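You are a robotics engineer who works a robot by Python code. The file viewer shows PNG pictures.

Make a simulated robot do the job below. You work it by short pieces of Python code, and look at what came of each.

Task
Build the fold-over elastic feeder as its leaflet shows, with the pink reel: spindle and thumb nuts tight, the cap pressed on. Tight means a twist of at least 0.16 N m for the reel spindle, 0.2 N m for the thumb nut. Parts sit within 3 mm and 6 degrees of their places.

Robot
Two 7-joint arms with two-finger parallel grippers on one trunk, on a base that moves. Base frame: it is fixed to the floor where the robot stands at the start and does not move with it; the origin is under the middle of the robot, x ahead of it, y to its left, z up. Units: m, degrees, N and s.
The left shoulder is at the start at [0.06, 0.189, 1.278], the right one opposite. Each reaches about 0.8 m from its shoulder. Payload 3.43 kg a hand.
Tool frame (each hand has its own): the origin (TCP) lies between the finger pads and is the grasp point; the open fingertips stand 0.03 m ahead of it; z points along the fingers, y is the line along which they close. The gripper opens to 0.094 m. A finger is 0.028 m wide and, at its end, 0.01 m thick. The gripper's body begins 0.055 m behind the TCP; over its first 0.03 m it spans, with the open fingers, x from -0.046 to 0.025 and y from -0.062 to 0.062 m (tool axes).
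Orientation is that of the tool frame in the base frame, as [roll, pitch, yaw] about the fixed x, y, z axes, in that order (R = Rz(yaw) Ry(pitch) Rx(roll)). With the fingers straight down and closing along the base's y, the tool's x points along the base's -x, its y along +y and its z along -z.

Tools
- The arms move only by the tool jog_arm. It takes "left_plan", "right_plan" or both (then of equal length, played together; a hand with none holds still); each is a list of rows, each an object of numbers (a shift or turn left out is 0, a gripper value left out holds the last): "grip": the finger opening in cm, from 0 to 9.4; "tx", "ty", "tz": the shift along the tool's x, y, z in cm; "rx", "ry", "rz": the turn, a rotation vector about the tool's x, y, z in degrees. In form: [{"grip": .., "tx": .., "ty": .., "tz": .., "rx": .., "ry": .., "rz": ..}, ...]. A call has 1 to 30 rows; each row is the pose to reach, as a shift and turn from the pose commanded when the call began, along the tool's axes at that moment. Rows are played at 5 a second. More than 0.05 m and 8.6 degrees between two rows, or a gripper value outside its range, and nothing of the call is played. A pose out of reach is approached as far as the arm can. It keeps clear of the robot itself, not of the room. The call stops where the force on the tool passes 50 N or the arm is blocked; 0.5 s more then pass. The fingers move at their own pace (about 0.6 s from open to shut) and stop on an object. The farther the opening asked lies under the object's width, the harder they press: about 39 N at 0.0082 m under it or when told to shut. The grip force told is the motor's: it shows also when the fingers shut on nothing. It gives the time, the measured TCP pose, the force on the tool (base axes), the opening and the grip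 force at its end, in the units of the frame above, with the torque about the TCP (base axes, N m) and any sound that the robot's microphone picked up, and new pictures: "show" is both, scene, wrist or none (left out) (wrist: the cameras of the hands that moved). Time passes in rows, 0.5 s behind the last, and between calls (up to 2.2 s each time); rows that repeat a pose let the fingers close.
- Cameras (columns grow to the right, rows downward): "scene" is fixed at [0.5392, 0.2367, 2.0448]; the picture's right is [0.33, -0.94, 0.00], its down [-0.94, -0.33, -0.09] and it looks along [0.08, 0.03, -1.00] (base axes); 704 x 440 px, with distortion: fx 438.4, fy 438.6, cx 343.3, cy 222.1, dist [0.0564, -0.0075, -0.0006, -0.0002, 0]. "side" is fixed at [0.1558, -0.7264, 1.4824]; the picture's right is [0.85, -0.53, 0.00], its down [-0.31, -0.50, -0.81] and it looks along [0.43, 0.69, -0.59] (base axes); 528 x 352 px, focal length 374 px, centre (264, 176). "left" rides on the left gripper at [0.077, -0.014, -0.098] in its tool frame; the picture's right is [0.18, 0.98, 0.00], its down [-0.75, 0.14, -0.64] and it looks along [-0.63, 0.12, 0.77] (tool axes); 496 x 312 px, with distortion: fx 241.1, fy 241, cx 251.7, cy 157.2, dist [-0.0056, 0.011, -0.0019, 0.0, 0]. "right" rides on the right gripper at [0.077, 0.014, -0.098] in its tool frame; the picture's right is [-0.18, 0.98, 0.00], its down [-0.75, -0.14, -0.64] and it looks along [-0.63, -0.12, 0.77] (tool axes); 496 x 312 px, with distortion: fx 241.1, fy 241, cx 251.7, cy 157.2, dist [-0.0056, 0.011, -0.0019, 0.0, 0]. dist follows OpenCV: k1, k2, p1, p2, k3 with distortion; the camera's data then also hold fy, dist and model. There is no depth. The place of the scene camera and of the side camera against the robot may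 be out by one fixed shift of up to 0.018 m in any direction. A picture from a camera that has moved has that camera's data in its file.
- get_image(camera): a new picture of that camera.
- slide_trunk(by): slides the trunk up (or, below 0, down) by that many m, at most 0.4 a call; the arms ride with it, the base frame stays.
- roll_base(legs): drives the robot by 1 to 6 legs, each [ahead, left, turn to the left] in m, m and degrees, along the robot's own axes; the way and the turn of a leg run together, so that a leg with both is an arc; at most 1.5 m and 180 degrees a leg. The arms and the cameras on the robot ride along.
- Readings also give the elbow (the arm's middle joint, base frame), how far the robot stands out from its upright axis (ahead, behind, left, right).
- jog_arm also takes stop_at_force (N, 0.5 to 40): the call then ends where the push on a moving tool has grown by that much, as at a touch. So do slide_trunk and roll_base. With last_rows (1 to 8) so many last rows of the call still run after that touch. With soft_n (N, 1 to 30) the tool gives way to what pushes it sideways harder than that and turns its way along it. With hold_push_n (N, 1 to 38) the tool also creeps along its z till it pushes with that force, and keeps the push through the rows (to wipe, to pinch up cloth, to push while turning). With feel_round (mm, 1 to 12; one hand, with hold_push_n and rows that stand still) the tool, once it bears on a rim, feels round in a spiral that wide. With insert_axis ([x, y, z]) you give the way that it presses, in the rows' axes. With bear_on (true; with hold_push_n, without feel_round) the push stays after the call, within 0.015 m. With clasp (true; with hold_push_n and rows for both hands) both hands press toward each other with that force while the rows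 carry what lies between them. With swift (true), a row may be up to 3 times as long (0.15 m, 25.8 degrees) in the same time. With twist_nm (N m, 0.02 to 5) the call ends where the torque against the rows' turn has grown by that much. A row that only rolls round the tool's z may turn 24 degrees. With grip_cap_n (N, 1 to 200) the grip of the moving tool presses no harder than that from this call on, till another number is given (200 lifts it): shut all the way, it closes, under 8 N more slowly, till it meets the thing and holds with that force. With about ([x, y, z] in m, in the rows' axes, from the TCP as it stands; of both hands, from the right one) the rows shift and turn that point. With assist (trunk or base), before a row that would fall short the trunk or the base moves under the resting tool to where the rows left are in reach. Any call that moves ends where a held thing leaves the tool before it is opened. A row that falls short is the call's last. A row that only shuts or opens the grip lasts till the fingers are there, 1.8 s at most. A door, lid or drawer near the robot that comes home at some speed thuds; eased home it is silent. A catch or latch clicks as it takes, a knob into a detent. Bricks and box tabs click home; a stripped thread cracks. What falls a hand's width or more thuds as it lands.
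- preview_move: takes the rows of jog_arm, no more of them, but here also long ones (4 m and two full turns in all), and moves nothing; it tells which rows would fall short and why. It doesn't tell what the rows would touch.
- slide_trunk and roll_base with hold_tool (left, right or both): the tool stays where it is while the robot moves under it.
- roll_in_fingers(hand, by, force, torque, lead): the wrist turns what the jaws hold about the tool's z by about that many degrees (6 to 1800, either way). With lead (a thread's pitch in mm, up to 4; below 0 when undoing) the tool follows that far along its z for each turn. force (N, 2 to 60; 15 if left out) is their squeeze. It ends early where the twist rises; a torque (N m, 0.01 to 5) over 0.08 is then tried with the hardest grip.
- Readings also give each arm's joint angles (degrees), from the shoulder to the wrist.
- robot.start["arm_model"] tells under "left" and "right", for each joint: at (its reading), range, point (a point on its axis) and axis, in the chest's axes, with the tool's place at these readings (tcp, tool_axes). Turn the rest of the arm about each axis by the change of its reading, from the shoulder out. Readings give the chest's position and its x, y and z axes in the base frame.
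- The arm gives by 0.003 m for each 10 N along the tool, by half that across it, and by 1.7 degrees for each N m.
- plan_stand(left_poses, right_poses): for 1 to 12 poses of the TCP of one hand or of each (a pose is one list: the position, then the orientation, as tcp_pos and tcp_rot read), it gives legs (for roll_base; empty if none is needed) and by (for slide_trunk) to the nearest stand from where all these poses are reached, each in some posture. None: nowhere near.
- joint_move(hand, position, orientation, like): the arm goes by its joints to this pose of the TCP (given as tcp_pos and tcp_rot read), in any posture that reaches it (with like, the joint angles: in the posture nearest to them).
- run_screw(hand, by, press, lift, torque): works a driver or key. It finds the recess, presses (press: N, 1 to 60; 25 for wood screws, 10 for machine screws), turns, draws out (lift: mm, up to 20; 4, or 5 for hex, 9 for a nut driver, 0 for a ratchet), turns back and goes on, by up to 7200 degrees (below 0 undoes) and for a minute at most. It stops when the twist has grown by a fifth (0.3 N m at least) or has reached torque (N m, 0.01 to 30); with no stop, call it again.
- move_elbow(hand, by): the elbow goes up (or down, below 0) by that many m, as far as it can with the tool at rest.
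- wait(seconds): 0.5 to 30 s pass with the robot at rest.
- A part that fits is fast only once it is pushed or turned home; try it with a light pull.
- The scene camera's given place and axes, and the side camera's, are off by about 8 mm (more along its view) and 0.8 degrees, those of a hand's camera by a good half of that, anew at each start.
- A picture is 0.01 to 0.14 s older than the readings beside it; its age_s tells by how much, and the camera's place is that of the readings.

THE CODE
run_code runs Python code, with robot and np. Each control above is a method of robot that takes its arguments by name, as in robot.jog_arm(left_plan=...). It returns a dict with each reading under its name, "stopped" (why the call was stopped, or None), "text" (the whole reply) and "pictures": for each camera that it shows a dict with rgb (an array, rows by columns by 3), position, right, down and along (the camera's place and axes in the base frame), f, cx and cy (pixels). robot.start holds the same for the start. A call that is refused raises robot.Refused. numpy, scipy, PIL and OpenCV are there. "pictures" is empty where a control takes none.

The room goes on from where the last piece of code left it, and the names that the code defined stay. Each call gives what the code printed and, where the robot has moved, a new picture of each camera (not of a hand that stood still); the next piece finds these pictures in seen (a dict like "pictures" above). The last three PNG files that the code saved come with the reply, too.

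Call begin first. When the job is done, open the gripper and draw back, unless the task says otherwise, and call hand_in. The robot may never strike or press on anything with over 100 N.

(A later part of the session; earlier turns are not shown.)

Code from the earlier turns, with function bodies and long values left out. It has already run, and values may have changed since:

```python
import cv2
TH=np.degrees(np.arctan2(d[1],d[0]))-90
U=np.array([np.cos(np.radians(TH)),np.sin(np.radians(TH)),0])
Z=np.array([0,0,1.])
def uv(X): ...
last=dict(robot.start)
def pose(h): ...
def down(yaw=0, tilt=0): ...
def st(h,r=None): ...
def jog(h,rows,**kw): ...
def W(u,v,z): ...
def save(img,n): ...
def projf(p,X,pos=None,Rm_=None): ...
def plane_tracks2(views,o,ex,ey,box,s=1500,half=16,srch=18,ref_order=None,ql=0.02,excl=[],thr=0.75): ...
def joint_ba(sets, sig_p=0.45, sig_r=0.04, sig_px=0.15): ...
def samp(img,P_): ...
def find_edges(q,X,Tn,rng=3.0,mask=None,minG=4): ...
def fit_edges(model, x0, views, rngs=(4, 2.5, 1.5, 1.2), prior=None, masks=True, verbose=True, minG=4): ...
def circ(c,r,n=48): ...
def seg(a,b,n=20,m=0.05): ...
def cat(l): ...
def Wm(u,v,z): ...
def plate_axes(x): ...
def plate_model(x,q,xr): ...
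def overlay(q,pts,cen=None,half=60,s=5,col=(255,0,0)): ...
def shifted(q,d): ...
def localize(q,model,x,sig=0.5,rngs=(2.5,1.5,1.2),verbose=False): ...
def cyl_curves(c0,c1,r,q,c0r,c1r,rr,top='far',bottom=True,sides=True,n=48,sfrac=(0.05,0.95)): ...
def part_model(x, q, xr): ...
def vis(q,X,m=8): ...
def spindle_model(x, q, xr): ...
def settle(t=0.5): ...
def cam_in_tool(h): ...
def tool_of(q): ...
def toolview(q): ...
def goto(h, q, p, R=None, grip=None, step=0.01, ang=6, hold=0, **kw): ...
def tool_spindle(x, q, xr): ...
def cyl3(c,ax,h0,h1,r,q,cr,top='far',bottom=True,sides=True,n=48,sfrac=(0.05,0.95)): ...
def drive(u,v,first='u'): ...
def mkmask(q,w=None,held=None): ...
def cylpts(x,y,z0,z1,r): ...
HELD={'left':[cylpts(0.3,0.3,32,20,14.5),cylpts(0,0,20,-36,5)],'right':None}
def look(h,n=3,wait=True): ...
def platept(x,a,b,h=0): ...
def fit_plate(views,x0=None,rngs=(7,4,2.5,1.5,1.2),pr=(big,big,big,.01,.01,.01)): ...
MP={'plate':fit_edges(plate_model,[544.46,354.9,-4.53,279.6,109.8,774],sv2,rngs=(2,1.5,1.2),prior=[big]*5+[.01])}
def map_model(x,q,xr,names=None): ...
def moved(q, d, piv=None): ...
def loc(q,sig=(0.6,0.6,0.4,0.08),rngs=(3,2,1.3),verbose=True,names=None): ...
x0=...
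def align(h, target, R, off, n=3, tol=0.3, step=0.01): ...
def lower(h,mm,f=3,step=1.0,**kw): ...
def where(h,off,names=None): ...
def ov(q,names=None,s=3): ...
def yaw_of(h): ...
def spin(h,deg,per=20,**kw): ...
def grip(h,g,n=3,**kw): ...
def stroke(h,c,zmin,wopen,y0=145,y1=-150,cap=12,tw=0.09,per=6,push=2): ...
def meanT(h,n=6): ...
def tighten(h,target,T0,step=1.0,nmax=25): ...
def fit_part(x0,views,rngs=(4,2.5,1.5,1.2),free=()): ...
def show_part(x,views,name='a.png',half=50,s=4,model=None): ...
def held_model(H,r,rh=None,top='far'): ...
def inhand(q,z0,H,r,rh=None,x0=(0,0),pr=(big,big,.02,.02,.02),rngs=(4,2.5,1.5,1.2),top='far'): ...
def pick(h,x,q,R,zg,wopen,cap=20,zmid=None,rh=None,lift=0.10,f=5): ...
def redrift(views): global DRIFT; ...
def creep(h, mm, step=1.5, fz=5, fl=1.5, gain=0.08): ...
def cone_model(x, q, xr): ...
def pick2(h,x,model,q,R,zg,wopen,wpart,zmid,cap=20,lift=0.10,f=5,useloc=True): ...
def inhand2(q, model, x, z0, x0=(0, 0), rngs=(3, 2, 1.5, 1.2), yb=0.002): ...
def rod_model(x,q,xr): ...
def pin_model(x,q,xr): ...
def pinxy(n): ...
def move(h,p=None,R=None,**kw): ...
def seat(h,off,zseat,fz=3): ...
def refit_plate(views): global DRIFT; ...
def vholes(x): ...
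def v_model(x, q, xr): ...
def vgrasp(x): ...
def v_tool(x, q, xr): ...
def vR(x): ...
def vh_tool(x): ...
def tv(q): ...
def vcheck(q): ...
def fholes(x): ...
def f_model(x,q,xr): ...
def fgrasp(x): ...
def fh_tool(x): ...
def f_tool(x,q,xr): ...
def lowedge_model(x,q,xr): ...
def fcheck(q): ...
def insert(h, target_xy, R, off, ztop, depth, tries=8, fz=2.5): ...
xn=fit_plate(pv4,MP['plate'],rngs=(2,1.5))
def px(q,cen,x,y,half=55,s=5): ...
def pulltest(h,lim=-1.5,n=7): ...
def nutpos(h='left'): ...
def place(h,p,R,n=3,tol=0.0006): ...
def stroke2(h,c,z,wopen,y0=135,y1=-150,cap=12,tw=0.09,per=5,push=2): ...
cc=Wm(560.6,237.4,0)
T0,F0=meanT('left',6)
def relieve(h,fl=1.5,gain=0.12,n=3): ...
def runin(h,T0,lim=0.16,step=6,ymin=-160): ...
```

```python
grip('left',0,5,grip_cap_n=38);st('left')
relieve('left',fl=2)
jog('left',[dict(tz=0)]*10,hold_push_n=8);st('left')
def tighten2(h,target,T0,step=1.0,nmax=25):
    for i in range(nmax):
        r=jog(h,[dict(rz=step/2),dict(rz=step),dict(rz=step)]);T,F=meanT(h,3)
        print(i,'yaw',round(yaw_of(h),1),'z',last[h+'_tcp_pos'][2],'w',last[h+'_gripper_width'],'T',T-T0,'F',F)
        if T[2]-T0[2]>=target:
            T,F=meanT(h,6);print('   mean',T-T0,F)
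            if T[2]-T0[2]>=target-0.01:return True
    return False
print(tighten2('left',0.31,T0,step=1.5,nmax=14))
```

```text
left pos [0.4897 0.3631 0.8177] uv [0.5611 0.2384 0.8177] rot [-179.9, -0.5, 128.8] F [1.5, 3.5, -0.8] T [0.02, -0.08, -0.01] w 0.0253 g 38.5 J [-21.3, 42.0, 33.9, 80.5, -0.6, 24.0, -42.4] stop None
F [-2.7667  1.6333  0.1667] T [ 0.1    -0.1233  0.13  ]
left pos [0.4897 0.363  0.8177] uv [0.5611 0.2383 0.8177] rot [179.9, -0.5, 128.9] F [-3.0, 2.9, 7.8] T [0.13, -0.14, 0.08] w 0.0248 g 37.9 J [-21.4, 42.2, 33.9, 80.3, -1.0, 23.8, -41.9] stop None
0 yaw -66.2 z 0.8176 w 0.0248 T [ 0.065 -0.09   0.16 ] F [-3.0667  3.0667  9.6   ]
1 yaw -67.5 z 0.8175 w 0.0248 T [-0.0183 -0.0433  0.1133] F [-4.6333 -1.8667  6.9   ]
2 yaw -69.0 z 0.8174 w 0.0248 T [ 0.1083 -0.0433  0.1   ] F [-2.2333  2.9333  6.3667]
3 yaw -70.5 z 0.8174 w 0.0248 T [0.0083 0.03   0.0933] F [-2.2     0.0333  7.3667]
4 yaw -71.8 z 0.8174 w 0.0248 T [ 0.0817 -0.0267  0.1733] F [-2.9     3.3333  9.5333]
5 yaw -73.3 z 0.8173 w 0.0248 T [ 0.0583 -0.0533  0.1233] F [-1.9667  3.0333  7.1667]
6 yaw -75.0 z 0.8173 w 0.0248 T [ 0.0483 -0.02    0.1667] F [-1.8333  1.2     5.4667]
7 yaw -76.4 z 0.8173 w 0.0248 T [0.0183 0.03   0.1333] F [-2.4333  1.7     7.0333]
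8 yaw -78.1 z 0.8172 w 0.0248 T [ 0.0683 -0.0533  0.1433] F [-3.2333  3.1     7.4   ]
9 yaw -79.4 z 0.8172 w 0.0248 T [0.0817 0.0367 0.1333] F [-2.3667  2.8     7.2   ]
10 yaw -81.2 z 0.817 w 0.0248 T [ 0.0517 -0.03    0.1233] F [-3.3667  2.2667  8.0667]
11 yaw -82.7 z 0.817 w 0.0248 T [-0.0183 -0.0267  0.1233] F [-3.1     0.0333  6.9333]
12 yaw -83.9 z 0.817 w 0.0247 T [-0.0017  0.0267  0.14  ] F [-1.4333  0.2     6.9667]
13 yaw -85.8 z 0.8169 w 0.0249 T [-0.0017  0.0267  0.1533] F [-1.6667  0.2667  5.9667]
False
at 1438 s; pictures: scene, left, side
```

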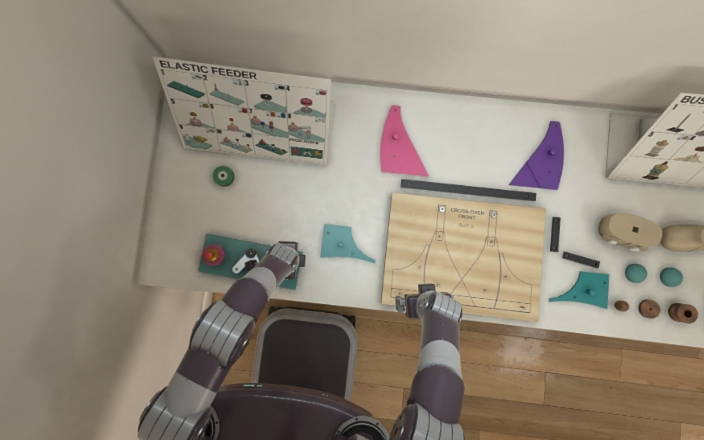

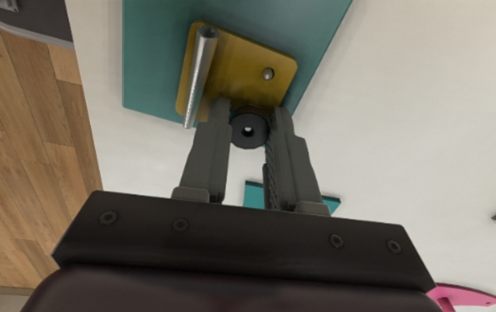

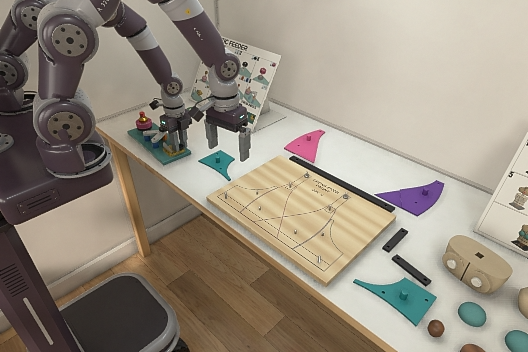

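```python
jog('left',[dict(tz=-0.2)]*3);grip('left',3.25);HELD['left']=None
y_rel=yaw_of('left');print(y_rel)
p=pose('left')[0];move('left',p+[0,0,0.035],quiet=True);grip('left',7)
V=[]
for y in (-90,-10,70):
    move('left',Wm(560.6,237.4,855),down(TH+y),quiet=True);V.append(loc(look('left')))
x0=np.array([561.1,237.5,788,797.6,13.2,2.9])
xn=fit_edges(part_model,x0,V,rngs=(4,2.5,1.5,1.2),prior=[5,5,5,5,1,1]);show_part(xn,V,half=70,s=4)
print('plate',fit_plate(V,MP['plate'],rngs=(4,3,2,1.5))-MP['plate'])
```

```text
-85.93960772177218
Traceback (most recent call last):
  File "code117", line 6, in <module>
    move('left',Wm(560.6,237.4,855),down(TH+y),quiet=True);V.append(loc(look('left')))
                ~~^^^^^^^^^^^^^^^^^
  File "code18", line 36, in Wm
    def Wm(u,v,z): return W(u,v,z)/1000
                          ~^^^^^^^
  File "code5", line 3, in W
    def W(u,v,z): return u*U+v*V+z*Z
                             ~^~
TypeError: can't multiply sequence by non-int of type 'float'
at 1442 s; pictures: scene, left, side
```

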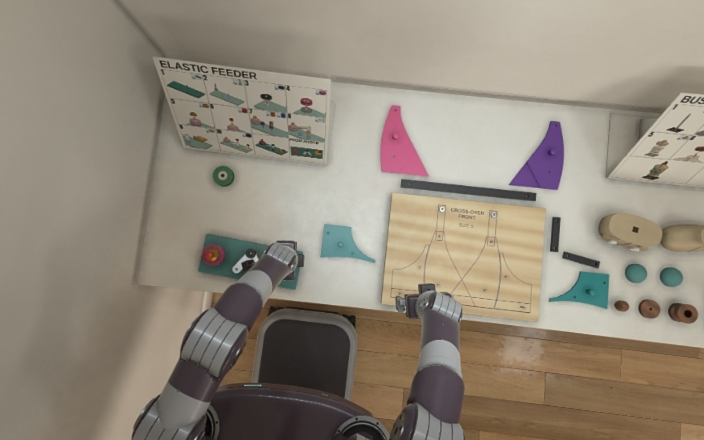

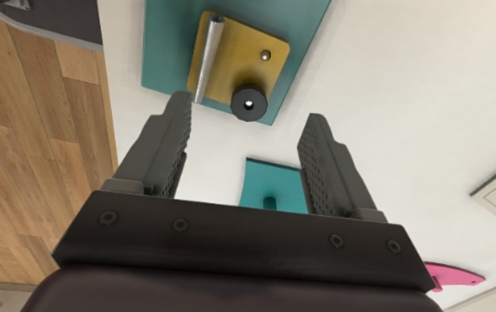

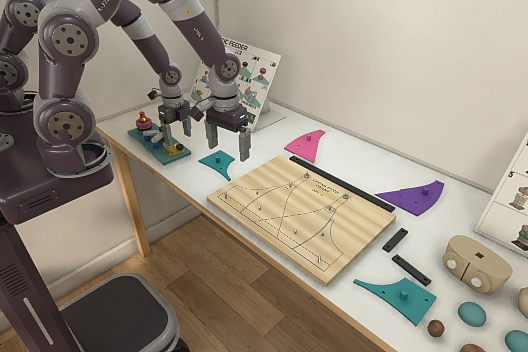

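```python
V=np.cross(Z,U);print(U,V,Z,uv(Wm(560,237,800)))
vs=[]
for y in (-90,-10,70):
    move('left',Wm(560.6,237.4,855),down(TH+y),quiet=True);vs.append(loc(look('left')))
x0=np.array([561.1,237.5,788,797.6,13.2,2.9])
xn=fit_edges(part_model,x0,vs,rngs=(4,2.5,1.5,1.2),prior=[5,5,5,5,1,1]);show_part(xn,vs,half=70,s=4)
print('plate',fit_plate(vs,MP['plate'],rngs=(4,3,2,1.5))-MP['plate'])
```

```text
[0.9722 0.2341 0.    ] [-0.2341  0.9722  0.    ] [0. 0. 1.] [0.56  0.237 0.8  ]
loc [-0.369  -0.6105 -1.0143  0.0458] n 64 med px 0.168
loc [-0.328  -0.4841 -0.6313  0.0677] n 192 med px 0.149
loc [ 0.5008 -0.5771  0.2556  0.079 ] n 68 med px 0.135
fit [561.085  237.1379 787.5478 796.9222  13.1957   3.4803] n [88, 86, 88] med px 0.154
fit [544.3657 355.1021  -4.5836 279.8693 109.7875 773.9969] n [36, 44, 16] med px 0.099
plate [-0.0933 -0.0385 -0.0332  0.     -0.0015 -0.0003]
at 1450 s; pictures: scene, left, side, a.png
```

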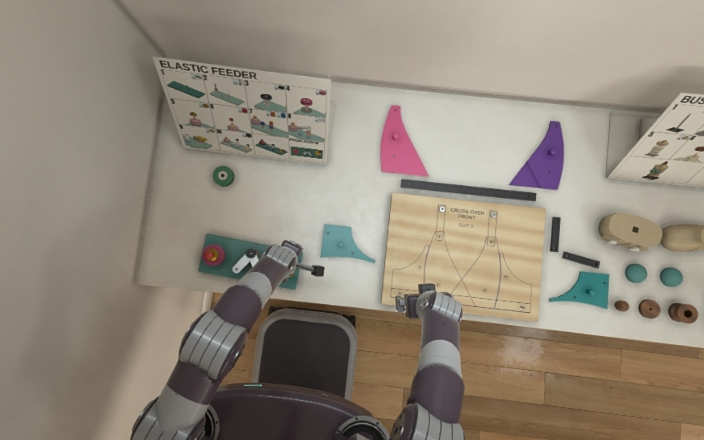

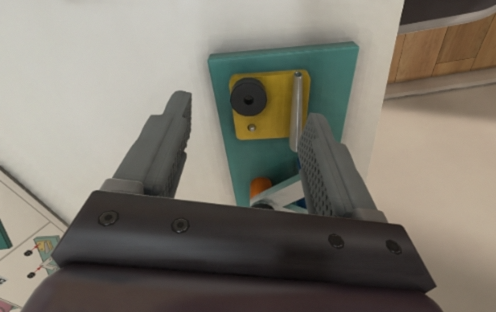

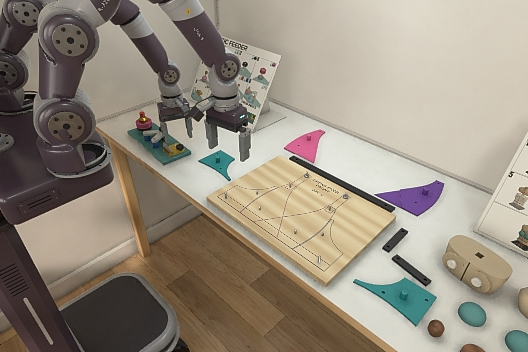

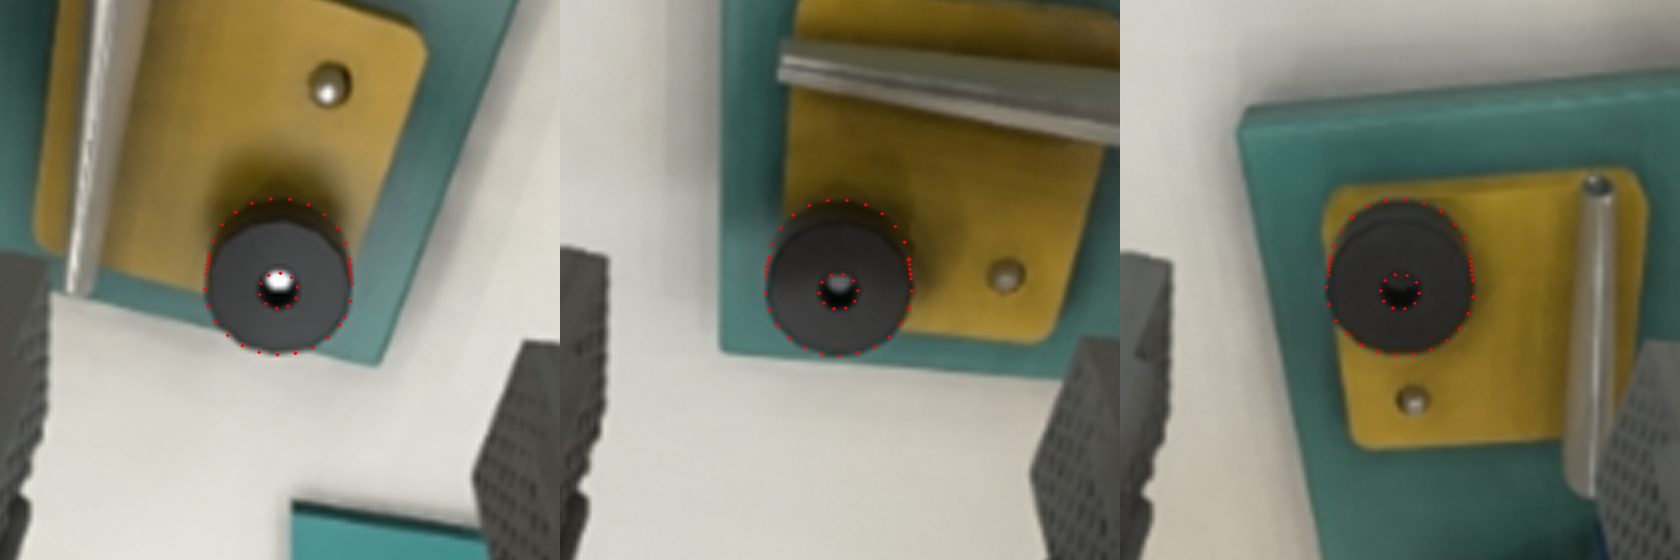

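```python
move('left',Wm(560.6,237.4,855),down(TH+94),quiet=True,grip=3.4);grip('left',3.3)
q=align('left',Wm(561.1,237.3,835),down(TH+94),[0,0,0],n=2,tol=0.5)
move('left',Wm(560.6,237.6,818.5),down(TH+94),quiet=True,step=0.005);st('left')
T0,F0=meanT('left',8);print(T0,F0)
grip('left',0,5,grip_cap_n=200);st('left')
relieve('left',fl=2)
jog('left',[dict(tz=0)]*10,hold_push_n=8);st('left')
r=spin('left',60,per=2,hold_push_n=8,twist_nm=0.27);st('left');print(r['text']);print(yaw_of('left'),meanT('left',3))
```

```text
loc [-0.0393 -0.048  -0.7866  0.0488] n 115 med px 0.168
  off by (uv mm) [  0.8054  -0.7706 -20.7858] deg [ 0.3797 -0.129  -0.088 ]
loc [-0.764   0.3704 -0.3606  0.0427] n 103 med px 0.09
  off by (uv mm) [ 0.7446  0.3148 -0.2504] deg [ 0.1337  0.2414 -0.0686]
loc [-0.6504 -0.5989 -0.1599 -0.0296] n 103 med px 0.141
  off by (uv mm) [-0.1542 -0.0015  0.5449] deg [-0.4134 -0.0844 -0.0585]
left pos [0.4881 0.3621 0.8179] uv [0.5593 0.2378 0.8179] rot [180.0, 0.0, -72.9] F [0.8, -0.2, 0.6] T [0.04, -0.01, 0.0] w 0.0328 g 0.0 J [-21.2, 41.8, 34.2, 80.7, 0.1, 23.3, 115.1] stop None
[0.005  0.0112 0.0088] [-0.2    -0.2     0.2875]
left pos [0.4884 0.3619 0.8184] uv [0.5596 0.2375 0.8184] rot [179.7, 0.1, -72.7] F [1.3, 1.2, 0.9] T [0.08, 0.09, 0.09] w 0.0248 g 39.6 J [-21.3, 41.9, 34.0, 80.5, 0.0, 23.8, 115.6] stop None
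F [1.2    2.5333 0.3333] T [0.1    0.22   0.1233]
left pos [0.4885 0.3619 0.8183] uv [0.5597 0.2375 0.8183] rot [179.5, 0.0, -72.5] F [-1.1, 2.4, 7.5] T [0.08, 0.19, 0.1] w 0.0245 g 39.7 J [-21.2, 42.2, 33.8, 80.2, 0.5, 24.2, 115.2] stop None
STOPPED stopped in row 2 (left hand): the torque grew by the amount asked; the commanded pose is now the measured one
left pos [0.4885 0.3618 0.8182] uv [0.5596 0.2374 0.8182] rot [179.8, -0.1, -73.4] F [-1.4, -0.1, -0.3] T [0.04, 0.11, -0.1] w 0.0245 g 39.0 J [-21.2, 42.0, 34.0, 80.4, 0.6, 23.7, 114.1] stop stopped in row 2 (left hand): the torque grew by the amount asked; the commanded pose is now the measured one
t: 1471.6
left_tcp_pos: [0.4885, 0.3618, 0.8182]
left_tcp_rot: [179.8, -0.1, -73.4]
left_wrist_force: [-1.4, -0.1, -0.3]
left_torque: [0.04, 0.11, -0.1]
left_gripper_width: 0.0245
left_grasp_force: 39.0
left_joint angles: [-21.2, 42.0, 34.0, 80.4, 0.6, 23.7, 114.1]
left_elbow: [0.3505, 0.3846, 1.2575]
right_tcp_pos: [0.5104, 0.0191, 0.9797]
right_tcp_rot: [-179.9, 0.1, -156.6]
right_wrist_force: [0.3, 0.0, -0.3]
right_torque: [0.0, -0.01, 0.0]
right_gripper_width: 0.0937
right_grasp_force: 0.1
right_joint angles: [18.6, 17.8, 16.8, 113.5, -0.1, 31.6, -28.8]
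right_elbow: [0.3414, 0.0359, 1.3983]
left joints allow a turn about the tool's z of: [280.0, -50.0]
trunk travel left (down, up): [-0.707, 0.283]
robot x, y, heading: [0.0703, 0.2223, 13.4]
stands out: [0.494, 0.252, 0.273, 0.362]
chest position: [0.07, 0.2222, 1.1349]
chest axes: [[0.9741, 0.2262, -0.0015], [-0.2262, 0.9741, 0.0005], [0.0016, -0.0002, 1.0]]
stopped in row 2 (left hand): the torque grew by the amount asked; the commanded pose is now the measured one
93.06039227822782 (array([ 0.0333, -0.0567,  0.0033]), array([-4.3   ,  0.7   ,  0.6333]))
at 1473 s; pictures: scene, left, side
```

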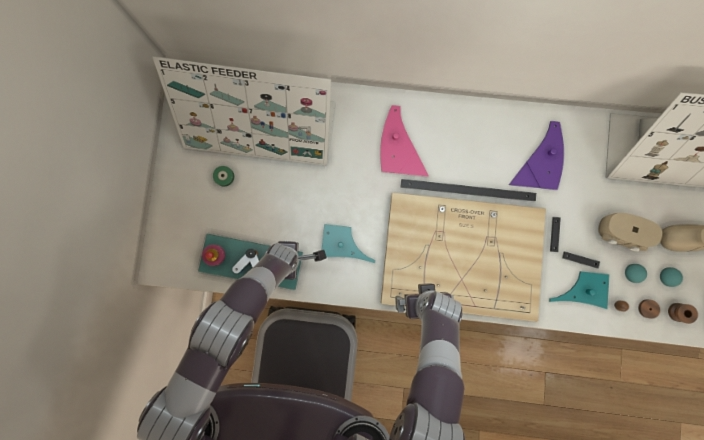

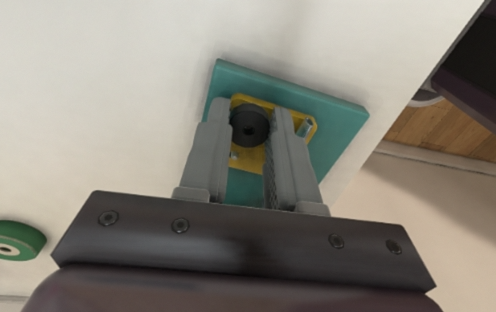

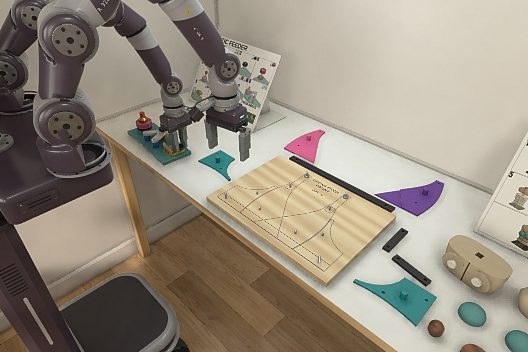

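```python
def series(h,n=10):
    A=[]
    for i in range(n):
        r=settle();A.append(np.r_[last[h+'_torque'],last[h+'_wrist_force']])
        for k in r:
            if 'sound' in k or 'heard' in k: print(k,r[k])
    A=np.array(A);print('yaw',round(yaw_of(h),1),'w',last[h+'_gripper_width'],'z',last[h+'_tcp_pos'][2],'Tz',A[:,2],'meanF',A[:,3:].mean(0),'Txy',A[:,:2].mean(0),'sd',A[:,:2].std(0));return A
series('left')
for i in range(4):
    r=jog('left',[dict(rz=0.5),dict(rz=1.0)]);print(' end',last['left_torque']);series('left',8)
```

```text
yaw 93.5 w 0.0245 z 0.8182 Tz [0.06 0.05 0.11 0.1  0.13 0.09 0.1  0.12 0.12 0.1 ] meanF [-3.14  0.66  0.3 ] Txy [0.039 0.037] sd [0.0259 0.0467]
 end [0.01, -0.16, 0.3]
yaw 92.6 w 0.0245 z 0.8182 Tz [0.14 0.14 0.12 0.14 0.11 0.14 0.14 0.12] meanF [-4.45    0.9625  0.2   ] Txy [ 0.0225 -0.1125] sd [0.0346 0.0685]
 end [-0.11, -0.13, 0.21]
yaw 91.6 w 0.0245 z 0.8182 Tz [0.18 0.15 0.14 0.09 0.07 0.11 0.15 0.11] meanF [-3.0875 -2.25   -0.025 ] Txy [-0.0663 -0.0963] sd [0.0173 0.0545]
 end [0.0, -0.04, 0.36]
yaw 90.3 w 0.0245 z 0.8181 Tz [0.28 0.14 0.13 0.12 0.1  0.12 0.08 0.12] meanF [-4.125   1.1875  2.1375] Txy [ 0.0175 -0.0662] sd [0.0323 0.1051]
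 end [-0.04, -0.1, 0.36]
yaw 89.5 w 0.0245 z 0.8181 Tz [0.21 0.16 0.08 0.11 0.08 0.08 0.11 0.11] meanF [-4.2625  0.7875  1.6375] Txy [ 0.0275 -0.0275] sd [0.0066 0.0724]
at 1497 s; pictures: scene, left, side
```

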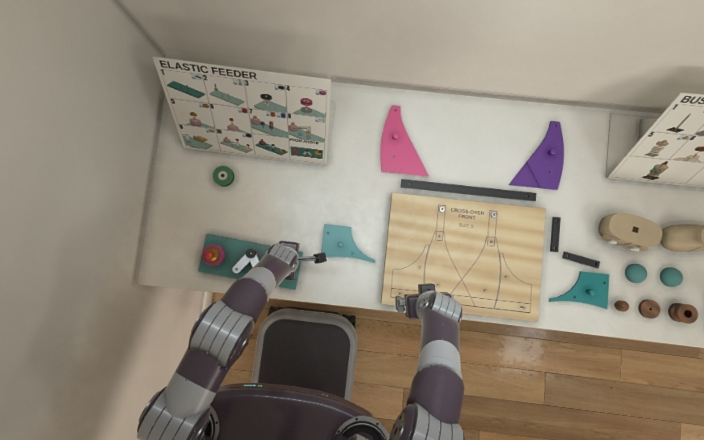

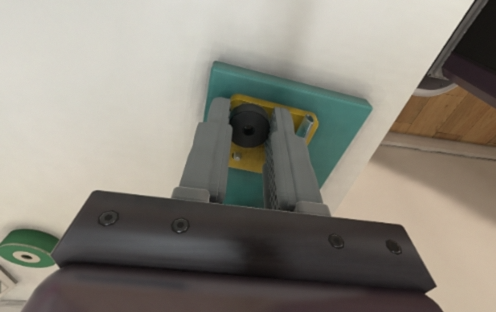

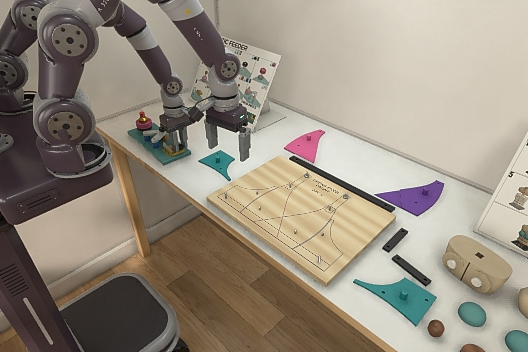

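```python
grip('left',3.3);y_rel=yaw_of('left');print(y_rel)
p=pose('left')[0];move('left',p+[0,0,0.02],quiet=True,step=0.01);grip('left',7)
move('left',Wm(560.6,237.4,836),down(TH+90),quiet=True)
q1=look('left',n=8)
from PIL import Image
def crop(q,X,half=40,s=10,gam=0.5):
    x,y=projf(q,X[None])[0];im=np.asarray(q['rgb']).astype(float)[int(y)-half:int(y)+half,int(x)-half:int(x)+half]
    im=(np.clip(im/160,0,1)**gam*255).astype(np.uint8);return cv2.resize(im,None,fx=s,fy=s,interpolation=cv2.INTER_CUBIC)
save(crop(q1,Wm(561.1,237.2,793)),'a.png')
```

```text
89.4603922782278
at 1501 s; pictures: scene, left, side, a.png
```

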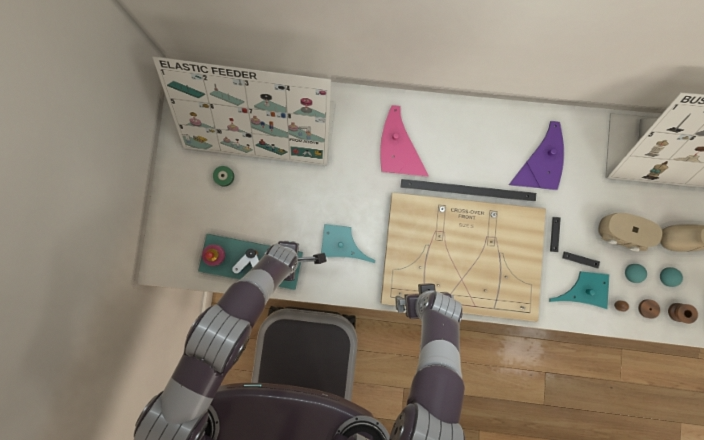

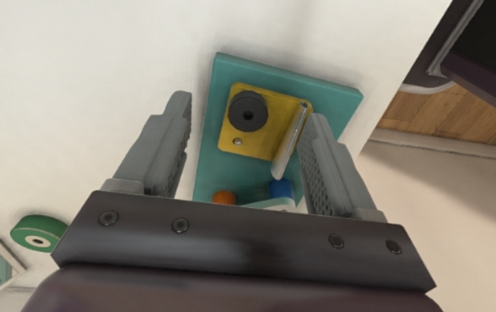

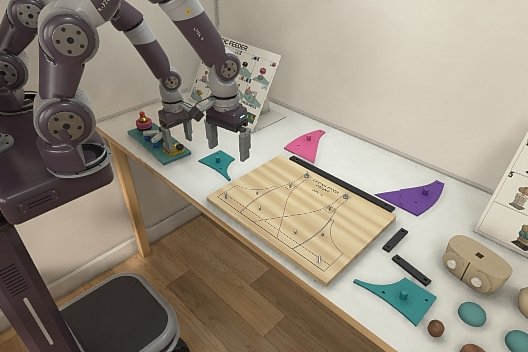

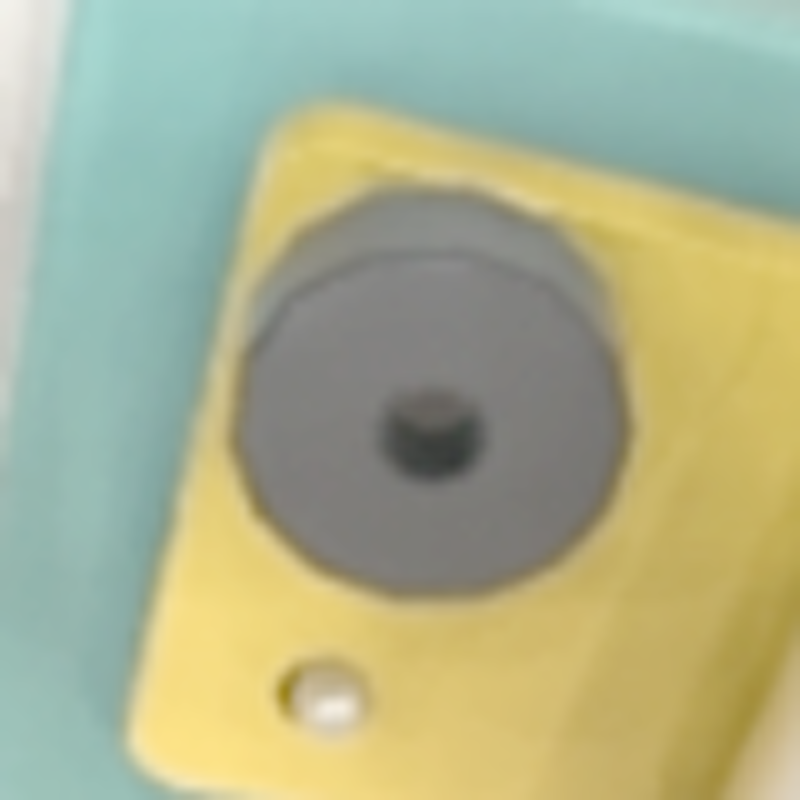

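```python
def phase(q,c=(561.1,237.2),zt=797.0,r=13.1,Ns=(8,10,12,14,16),verbose=True):
    q=dict(q);q['mask']=None
    x=fit_edges(part_model,np.array([c[0],c[1],zt-9.5,zt,r]),[q],rngs=(3,2,1.5),prior=[3,3,.5,.05,.3],verbose=False,masks=False)
    cam=uv(q['position'])*1000;a0=np.degrees(np.arctan2(cam[1]-x[1],cam[0]-x[0]))
    out={}
    A=[];Rr=[];G=[]
    for g_,(zz,angs) in enumerate(((x[3],a0+180+np.arange(-95,95.1,2)),(x[2],a0+np.arange(-65,65.1,2)))):
        t=np.radians(angs);X=np.array([Wm(x[0]+x[4]*np.cos(a),x[1]+x[4]*np.sin(a),zz) for a in t]);Tn=np.array([W(-np.sin(a),np.cos(a),0) for a in t])
        e,n,ok,g=find_edges(q,X,Tn,1.5,None,3)
        Xr=np.array([W(np.cos(a),np.sin(a),0) for a in t]);sc=np.sum((projf(q,X+Xr*1e-3)-projf(q,X))*n,1)
        dr=np.sum((e-projf(q,X))*n,1)/sc
        A+=list(t[ok]);Rr+=list(dr[ok]);G+=[g_]*ok.sum()
    A=np.array(A);Rr=np.array(Rr);G=np.array(G)
    for N in Ns:
        B=[f*(G==g) for g in(0,1) for f in(np.ones_like(A),np.cos(A),np.sin(A),np.cos(2*A),np.sin(2*A))]+[np.cos(N*A),np.sin(N*A)]
        s=np.linalg.lstsq(np.array(B).T,Rr,rcond=None)[0];out[N]=(round(np.hypot(*s[-2:]),3),round(np.degrees(np.arctan2(s[-1],s[-2]))/N%(360/N),1))
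    if verbose:print(len(A),out)
    return out
phase(q1)
for v_ in vs: phase(v_)
```

```text
162 {8: (np.float64(0.032), np.float64(18.3)), 10: (np.float64(0.016), np.float64(31.2)), 12: (np.float64(0.018), np.float64(0.8)), 14: (np.float64(0.097), np.float64(11.5)), 16: (np.float64(0.008), np.float64(18.7))}
162 {8: (np.float64(0.062), np.float64(40.4)), 10: (np.float64(0.06), np.float64(13.2)), 12: (np.float64(0.056), np.float64(9.0)), 14: (np.float64(0.12), np.float64(19.2)), 16: (np.float64(0.018), np.float64(9.7))}
162 {8: (np.float64(0.043), np.float64(7.5)), 10: (np.float64(0.064), np.float64(2.2)), 12: (np.float64(0.062), np.float64(21.6)), 14: (np.float64(0.128), np.float64(16.0)), 16: (np.float64(0.027), np.float64(7.5))}
162 {8: (np.float64(0.057), np.float64(13.0)), 10: (np.float64(0.006), np.float64(4.3)), 12: (np.float64(0.028), np.float64(9.8)), 14: (np.float64(0.082), np.float64(17.7)), 16: (np.float64(0.01), np.float64(15.8))}
at 1501 s; pictures: none, as the robot has not moved
```

```python
def ph14(q,**k): return phase(q,Ns=(14,),verbose=False,**k)[14]
def views3():
    o=[]
    for y in (70,-10,-90):
        move('left',Wm(560.6,237.4,855),down(TH+y),quiet=True);o.append(loc(look('left',n=6),verbose=False))
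    return o[::-1]
vs2=views3()
print([ph14(v_) for v_ in vs]);print([ph14(v_) for v_ in vs2])
xn2=fit_edges(part_model,xn,vs2,rngs=(2.5,1.5,1.2),prior=[5,5,5,5,1,1])
```

```text
[(np.float64(0.12), np.float64(19.2)), (np.float64(0.128), np.float64(16.0)), (np.float64(0.082), np.float64(17.7))]
[(np.float64(0.111), np.float64(13.1)), (np.float64(0.109), np.float64(11.3)), (np.float64(0.107), np.float64(11.7))]
fit [561.0104 237.2031 787.5885 797.025   13.1715   3.4294] n [88, 88, 88] med px 0.131
at 1510 s; pictures: scene, left, side
```

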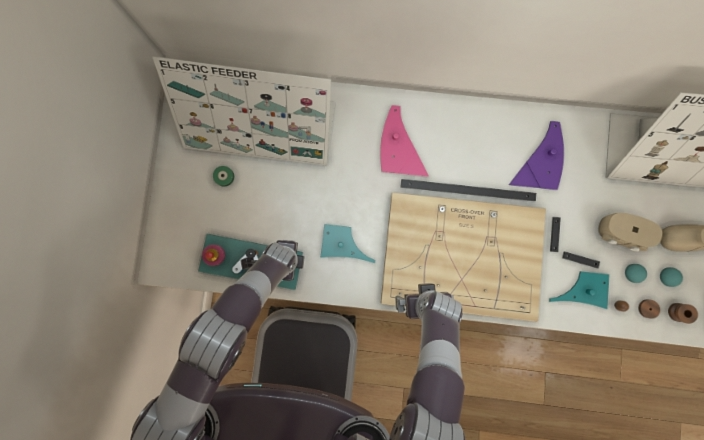

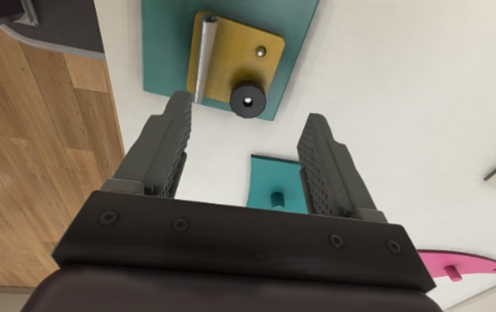

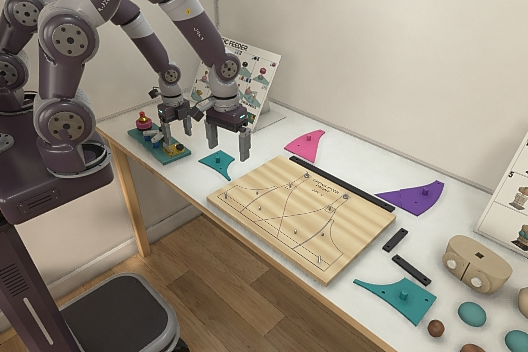

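```python
print([ (k,v) for k,v in last.items() if not k.startswith(('left_','right_')) and k not in('text','pictures')])
vs3=[]
for (v_,y) in ((290,0),(290,-60),(290,60),(290,120)):
    move('left',Wm(560,v_,880),down(TH+y),quiet=True);vs3.append(loc(look('left',n=5)))
xa=fit_edges(part_model,np.r_[MP['nutA'],3.4],vs3,rngs=(2.5,1.5,1.2),prior=[5,5,5,5,1,1])
xb=fit_edges(part_model,xn2,vs3,rngs=(2.5,1.5,1.2),prior=[5,5,5,5,1,1])
show_part(xb,vs3,half=50,s=4)
```

```text
[('stopped', None), ('t', 1510.1), ('trunk travel left (down, up)', [-0.707, 0.283]), ('robot x, y, heading', [0.0703, 0.2223, 13.4]), ('stands out', [0.494, 0.252, 0.273, 0.362]), ('chest position', [0.0693, 0.223, 1.1353]), ('chest axes', [[0.9741, 0.2262, -0.0017], [-0.2262, 0.9741, 0.0008], [0.0018, -0.0004, 1.0]]), ('arm_model', {'left': {'at': [44.96, 28.62, 22.33, 105.71, -0.05, 23.3, -44.91], 'range': [[-129.0, 129.0], [-18.0, 155.0], [-26.0, 95.0], [2.0, 147.0], [-164.0, 164.0], [-115.0, 55.0], [-172.0, 172.0]], 'point': [[0.0585, 0.1869, -0.0992], [0.0584, 0.1868, 0.0008], [0.112, 0.2403, 0.1403], [0.2147, 0.3427, 0.2137], [0.2615, 0.3896, 0.1481], [0.3133, 0.4413, -0.0207], [0.3134, 0.4415, -0.0907]], 'axis': [[-0.0012, -0.0016, 1.0], [-0.7066, 0.7076, 0.0003], [-0.7066, 0.7076, 0.0003], [-0.7066, 0.7076, 0.0003], [-0.2814, -0.2814, 0.9174], [-0.706, 0.7082, 0.0006], [-0.0014, -0.0024, 1.0]], 'slides': [False, False, False, False, False, False, False], 'tcp': [0.3136, 0.4418, -0.2257], 'tool_axes': [[-1.0, 0.0, -0.0014], [0.0, 1.0, 0.0024], [0.0014, 0.0024, -1.0]]}, 'right': {'at': [-41.77, 32.56, 22.91, 100.12, 0.04, 24.39, 41.74], 'range': [[-129.0, 129.0], [-18.0, 155.0], [-26.0, 95.0], [2.0, 147.0], [-164.0, 164.0], [-115.0, 55.0], [-172.0, 172.0]], 'point': [[0.0585, -0.1907, -0.0998], [0.0584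, -0.1909, 0.0002], [0.122, -0.1342, 0.1342], [0.2341, -0.0341, 0.1959], [0.2844, 0.0109, 0.1315], [0.3413, 0.0618, -0.0358], [0.3414, 0.062, -0.1058]], 'axis': [[0.0012, 0.0016, -1.0], [-0.6662, 0.7458, 0.0004], [-0.6662, 0.7458, 0.0004], [-0.6662, 0.7458, 0.0004], [0.3094, 0.2768, -0.9097], [-0.6657, 0.7462, 0.0007], [0.0014, 0.0021, -1.0]], 'slides': [False, False, False, False, False, False, False], 'tcp': [0.3416, 0.0622, -0.2408], 'tool_axes': [[-1.0, 0.0, -0.0014], [0.0, 1.0, 0.0021], [0.0014, 0.0021, -1.0]]}}), ("right joints allow a turn about the tool's z of", [200.0, -140.0]), ("left joints allow a turn about the tool's z of", [100.0, -240.0]), ('left hand out of reach, approached as far as the arm can', 'row 1 (row 1: joint 7 at its end (1 is at the shoulder); short by 0.005 m and 6.0 degrees)'), ('stopped in row 13 (left hand)', "the force on the tool changed by as much as was asked; the commanded pose now lies on the row's line, as far along as the tool got"), ('stopped in row 8 (left hand)', "the force on the tool changed by as much as was asked; the commanded pose now lies on the row's line, as far along as the tool got"), ('stopped in row 8 (right hand)', "the force on the tool changed by as much as was asked; the commanded pose now lies on the row's line, as far along as the tool got"), ('stopped in row 19 (left hand)', 'the torque grew by the amount asked; the commanded pose is now the measured one'), ('stopped in row 10 (left hand)', "the force on the tool changed by as much as was asked; the commanded pose now lies on the row's line, as far along as the tool got"), ('stopped in row 14 (left hand)', "the force on the tool changed by as much as was asked; the commanded pose now lies on the row's line, as far along as the tool got"), ('heard', 'snap'),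 ('stopped in row 28 (left hand)', 'the torque grew by the amount asked; the commanded pose is now the measured one'), ('stopped in row 27 (left hand)', 'the torque grew by the amount asked; the commanded pose is now the measured one'), ('stopped in row 4 (left hand)', 'the torque grew by the amount asked; the commanded pose is now the measured one'), ('stopped in row 2 (left hand)', 'the torque grew by the amount asked; the commanded pose is now the measured one')]
loc [ 0.373  -0.3048  0.0112  0.1078] n 225 med px 0.224
loc [-0.4199 -0.6868 -0.8689  0.0677] n 158 med px 0.197
loc [-0.0997  0.0558 -0.9885  0.0412] n 165 med px 0.147
loc [ 0.0012  1.3488 -0.3471  0.0639] n 149 med px 0.177
fit [568.0216 349.0798 812.1437 821.7817  13.1718   3.2462] n [35, 87, 88, 51] med px 0.152
fit [560.9671 237.3729 788.2146 797.4354  13.2022   3.2812] n [83, 83, 58, 83] med px 0.164
at 1525 s; pictures: scene, left, side, a.png
```

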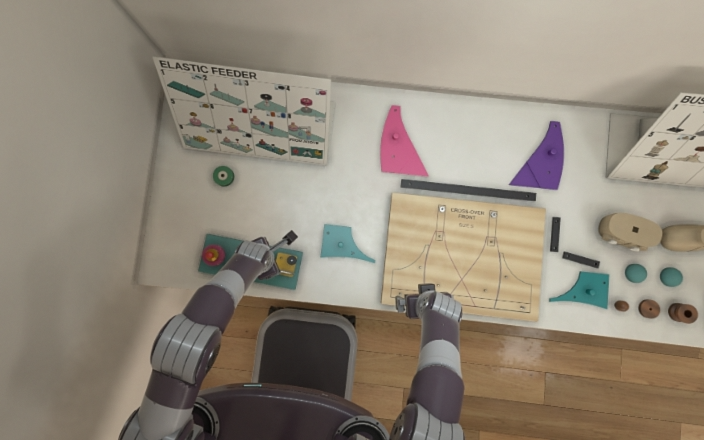

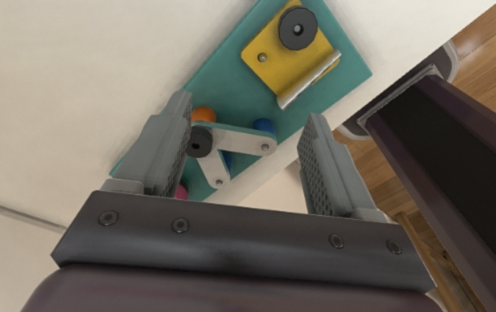

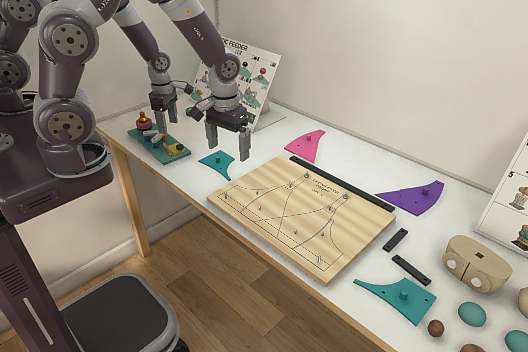

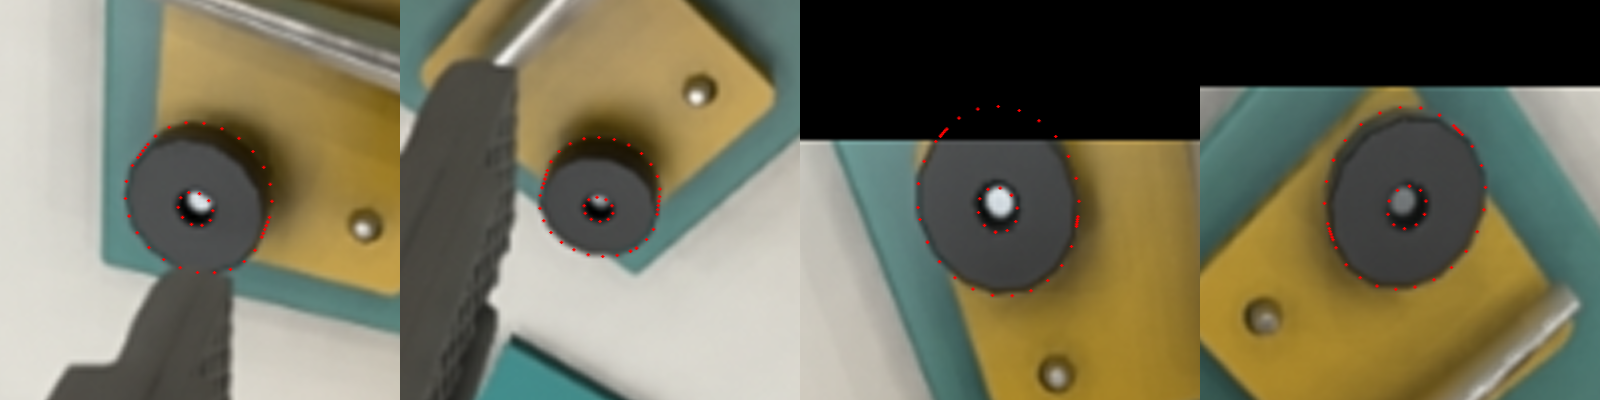

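```python
def heard(): return last.get('heard')
def viewsA(c,z,ys=(100,20,-60)):
    o=[]
    for y in ys:
        move('left',Wm(c[0],c[1],z),down(TH+y),quiet=True);o.append(loc(look('left',n=6),verbose=False))
    return o
cA=(568.05,349.1)
va=viewsA(cA,890,(100,20,-60));pa=[ph14(v_,c=cA,zt=821.5) for v_ in va];print(pa)
```

```text
[(np.float64(0.094), np.float64(7.2)), (np.float64(0.105), np.float64(6.0)), (np.float64(0.156), np.float64(7.4))]
at 1534 s; pictures: scene, left, side
```

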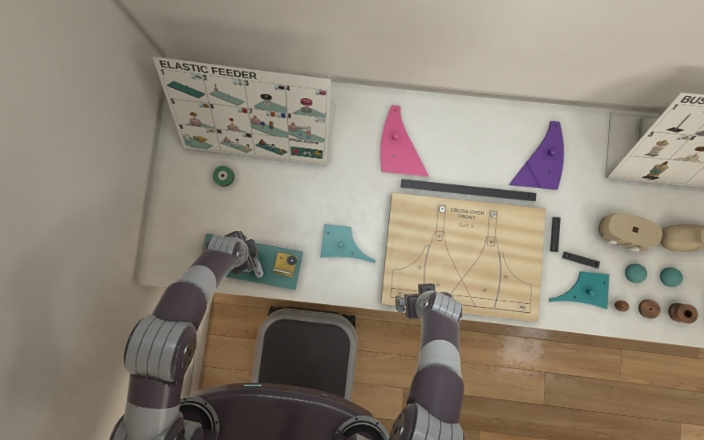

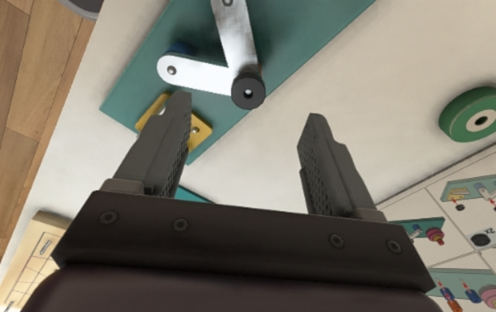

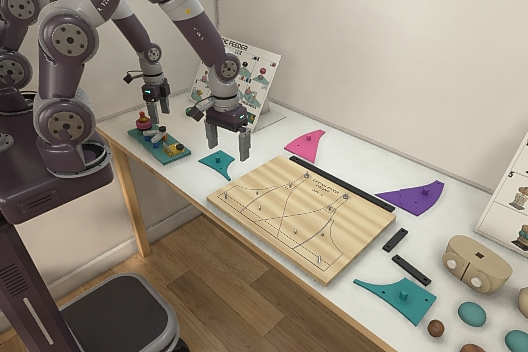

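```python
move('left',Wm(cA[0],cA[1],890),down(TH+10),quiet=True,grip=4.0);move('left',Wm(cA[0],cA[1],885),down(TH+84),quiet=True)
q=align('left',Wm(cA[0],cA[1],860),down(TH+84),[0,0,0],n=2,tol=0.5)
jog('left',[dict(tz=0.6),dict(tz=1.2),dict(tz=1.75),dict(tz=1.75)]);st('left')
series('left',4)
grip('left',0,5,grip_cap_n=200);series('left',6)
relieve('left',fl=2)
jog('left',[dict(tz=0)]*10,hold_push_n=8);series('left',6)
for i in range(4):
    r=jog('left',[dict(rz=0.25),dict(rz=0.5)]);print(' end',last['left_torque'],heard());A=series('left',6)
    if A[-3:,2].mean()>0.28:break
```

```text
loc [ 0.5038  0.3587 -0.5884  0.0389] n 220 med px 0.188
  off by (uv mm) [ -0.225    0.7101 -24.5792] deg [0.1526 0.0862 0.4044]
loc [-0.3842  0.2254 -0.5545  0.1226] n 192 med px 0.163
  off by (uv mm) [-0.0378 -1.0127 -0.5178] deg [ 0.1754  0.0057 -0.0777]
loc [ 0.343  -0.0868 -1.2757  0.0763] n 190 med px 0.177
  off by (uv mm) [0.0069 0.3025 0.4669] deg [ 0.1742  0.041  -0.0506]
left pos [0.4708 0.4721 0.844 ] uv [0.5682 0.3488 0.844 ] rot [179.9, -0.2, -82.5] F [0.3, 0.4, 0.3] T [0.01, 0.03, 0.0] w 0.0399 g 0.1 J [-5.5, 34.7, 35.9, 86.7, 0.4, 22.6, 89.5] stop None
yaw 84.0 w 0.0399 z 0.844 Tz [-0.02  0.02  0.01  0.02] meanF [ 0.125 -0.15   0.35 ] Txy [-0.0075 -0.0025] sd [0.0083 0.0228]
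yaw 84.1 w 0.0253 z 0.8435 Tz [-0.02  0.01  0.03  0.01  0.01  0.02] meanF [ 2.6    -0.1667  0.9   ] Txy [ 0.0033 -0.045 ] sd [0.0221 0.0126]
F [-0.1     1.6667 -0.2   ] T [ 0.0333 -0.0233  0.0067]
yaw 84.1 w 0.0253 z 0.8429 Tz [ 0.04  0.03  0.04 -0.01  0.04  0.04] meanF [-1.5     1.9667  7.2833] Txy [0.0283 0.0217] sd [0.0241 0.0195]
 end [-0.03, 0.01, 0.3] snap
yaw 84.0 w 0.0253 z 0.8429 Tz [0.26 0.26 0.23 0.22 0.25 0.21] meanF [-0.6667 -0.95    6.8   ] Txy [-0.0317  0.0033] sd [0.009  0.0197]
 end [0.03, 0.0, 0.49] snap
yaw 83.8 w 0.0253 z 0.8429 Tz [0.46 0.42 0.41 0.4  0.41 0.4 ] meanF [-1.6333  1.6167  7.0333] Txy [ 0.0317 -0.0617] sd [0.0195 0.0134]
at 1566 s; pictures: scene, left, side
```

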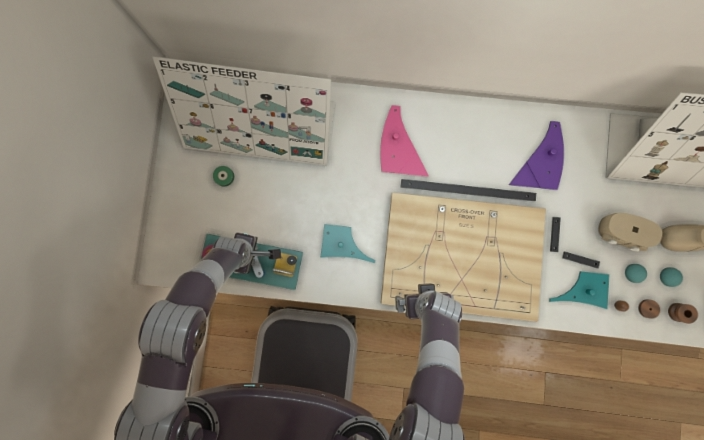

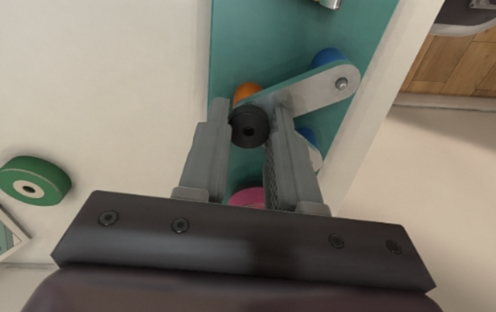

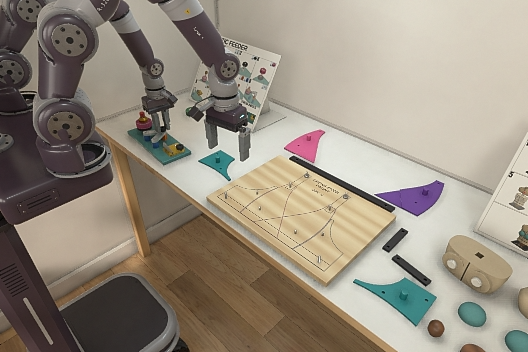

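```python
jog('left',[dict(tz=-0.15,rz=-0.4)]*3);grip('left',4.0)
move('left',pose('left')[0]+[0,0,0.035],quiet=True,step=0.012)
move('left',Wm(560.6,237.4,875),down(TH+0),quiet=True,grip=3.3);move('left',Wm(560.6,237.4,850),down(TH-91),quiet=True)
q=align('left',Wm(561.0,237.3,835),down(TH-91),[0,0,0],n=3,tol=0.4)
jog('left',[dict(tz=0.6),dict(tz=1.2),dict(tz=1.6),dict(tz=1.6)]);st('left')
series('left',3)
grip('left',0,5,grip_cap_n=200);series('left',8)
relieve('left',fl=1.5);series('left',6)
for d in (-0.5,-0.5,-1,-1,-2):
    r=jog('left',[dict(rz=d/2),dict(rz=d)]);print(d,' end',last['left_torque'],heard());A=series('left',7)
```

```text
loc [-0.2576 -0.4154 -0.4357  0.0441] n 59 med px 0.235
  off by (uv mm) [  2.2481  -1.1638 -13.0173] deg [-0.2434  0.5459 -0.3658]
loc [ 0.4879 -0.1635 -1.3442  0.0396] n 52 med px 0.333
  off by (uv mm) [ 0.0137 -0.505   0.4094] deg [ 0.3949 -0.068   0.1575]
loc [ 0.2848  0.0282 -0.4236  0.0455] n 55 med px 0.244
  off by (uv mm) [ 0.1722  1.0753 -0.1694] deg [-0.1247 -0.2155  0.1776]
loc [-0.1012  0.2107 -1.7402  0.0492] n 55 med px 0.277
  off by (uv mm) [-0.0031  0.3387  0.8292] deg [-0.0088  0.0077 -0.109 ]
left pos [0.4916 0.363  0.8195] uv [0.5629 0.2378 0.8195] rot [180.0, 0.0, 102.6] F [-0.2, 0.5, 0.6] T [0.01, 0.02, 0.02] w 0.0333 g 0.1 J [-21.2, 41.5, 34.3, 80.5, 0.0, 23.6, -69.3] stop None
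yaw -90.9 w 0.0333 z 0.8197 Tz [ 0.02 -0.03  0.02] meanF [ 0.0333 -0.2667  0.3   ] Txy [0.0033 0.0267] sd [0.0125 0.0094]
yaw -90.7 w 0.0248 z 0.8197 Tz [0.11 0.08 0.07 0.13 0.17 0.13 0.09 0.11] meanF [-0.5    -0.5875  0.075 ] Txy [-0.03    0.0375] sd [0.0087 0.0995]
F [-1.2667 -0.4333  0.3   ] T [-0.0133  0.0267  0.1133]
yaw -90.7 w 0.0248 z 0.8197 Tz [0.13 0.12 0.1  0.12 0.1  0.1 ] meanF [-0.9667 -0.5833 -0.0833] Txy [-0.01    0.0133] sd [0.0306 0.0736]
-0.5  end [0.02, 0.02, -0.14] snap
yaw -90.1 w 0.0248 z 0.8196 Tz [-0.06 -0.01  0.    0.    0.02  0.05  0.04] meanF [-2.2857 -1.8286  0.4143] Txy [-0.0457 -0.0857] sd [0.0232 0.0306]
-0.5  end [0.01, -0.11, 0.02] snap
yaw -89.8 w 0.0248 z 0.8202 Tz [-0.04  0.13  0.07  0.11  0.11  0.14  0.07] meanF [-0.9     2.9143  0.2429] Txy [ 0.0614 -0.15  ] sd [0.0253 0.0431]
-1  end [0.02, -0.05, -0.21] snap
yaw -89.0 w 0.0248 z 0.8202 Tz [-0.07 -0.04 -0.03 -0.01 -0.01 -0.03 -0.02] meanF [-1.3714  2.4571 -0.3429] Txy [ 0.0571 -0.0771] sd [0.0341 0.065 ]
-1  end [0.11, -0.07, -0.22] snap
yaw -87.9 w 0.0248 z 0.8202 Tz [-0.11 -0.03 -0.07 -0.03 -0.05 -0.03 -0.01] meanF [-0.3714  2.4143  0.4429] Txy [ 0.1143 -0.0143] sd [0.014  0.0444]
-2  end [0.04, 0.01, -0.36] snap
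yaw -86.0 w 0.0249 z 0.8202 Tz [-0.14 -0.11 -0.07 -0.07 -0.03 -0.05 -0.02] meanF [ 0.7714 -0.5     0.1429] Txy [ 0.08   -0.0186] sd [0.0131 0.0402]
at 1616 s; pictures: scene, left, side
```

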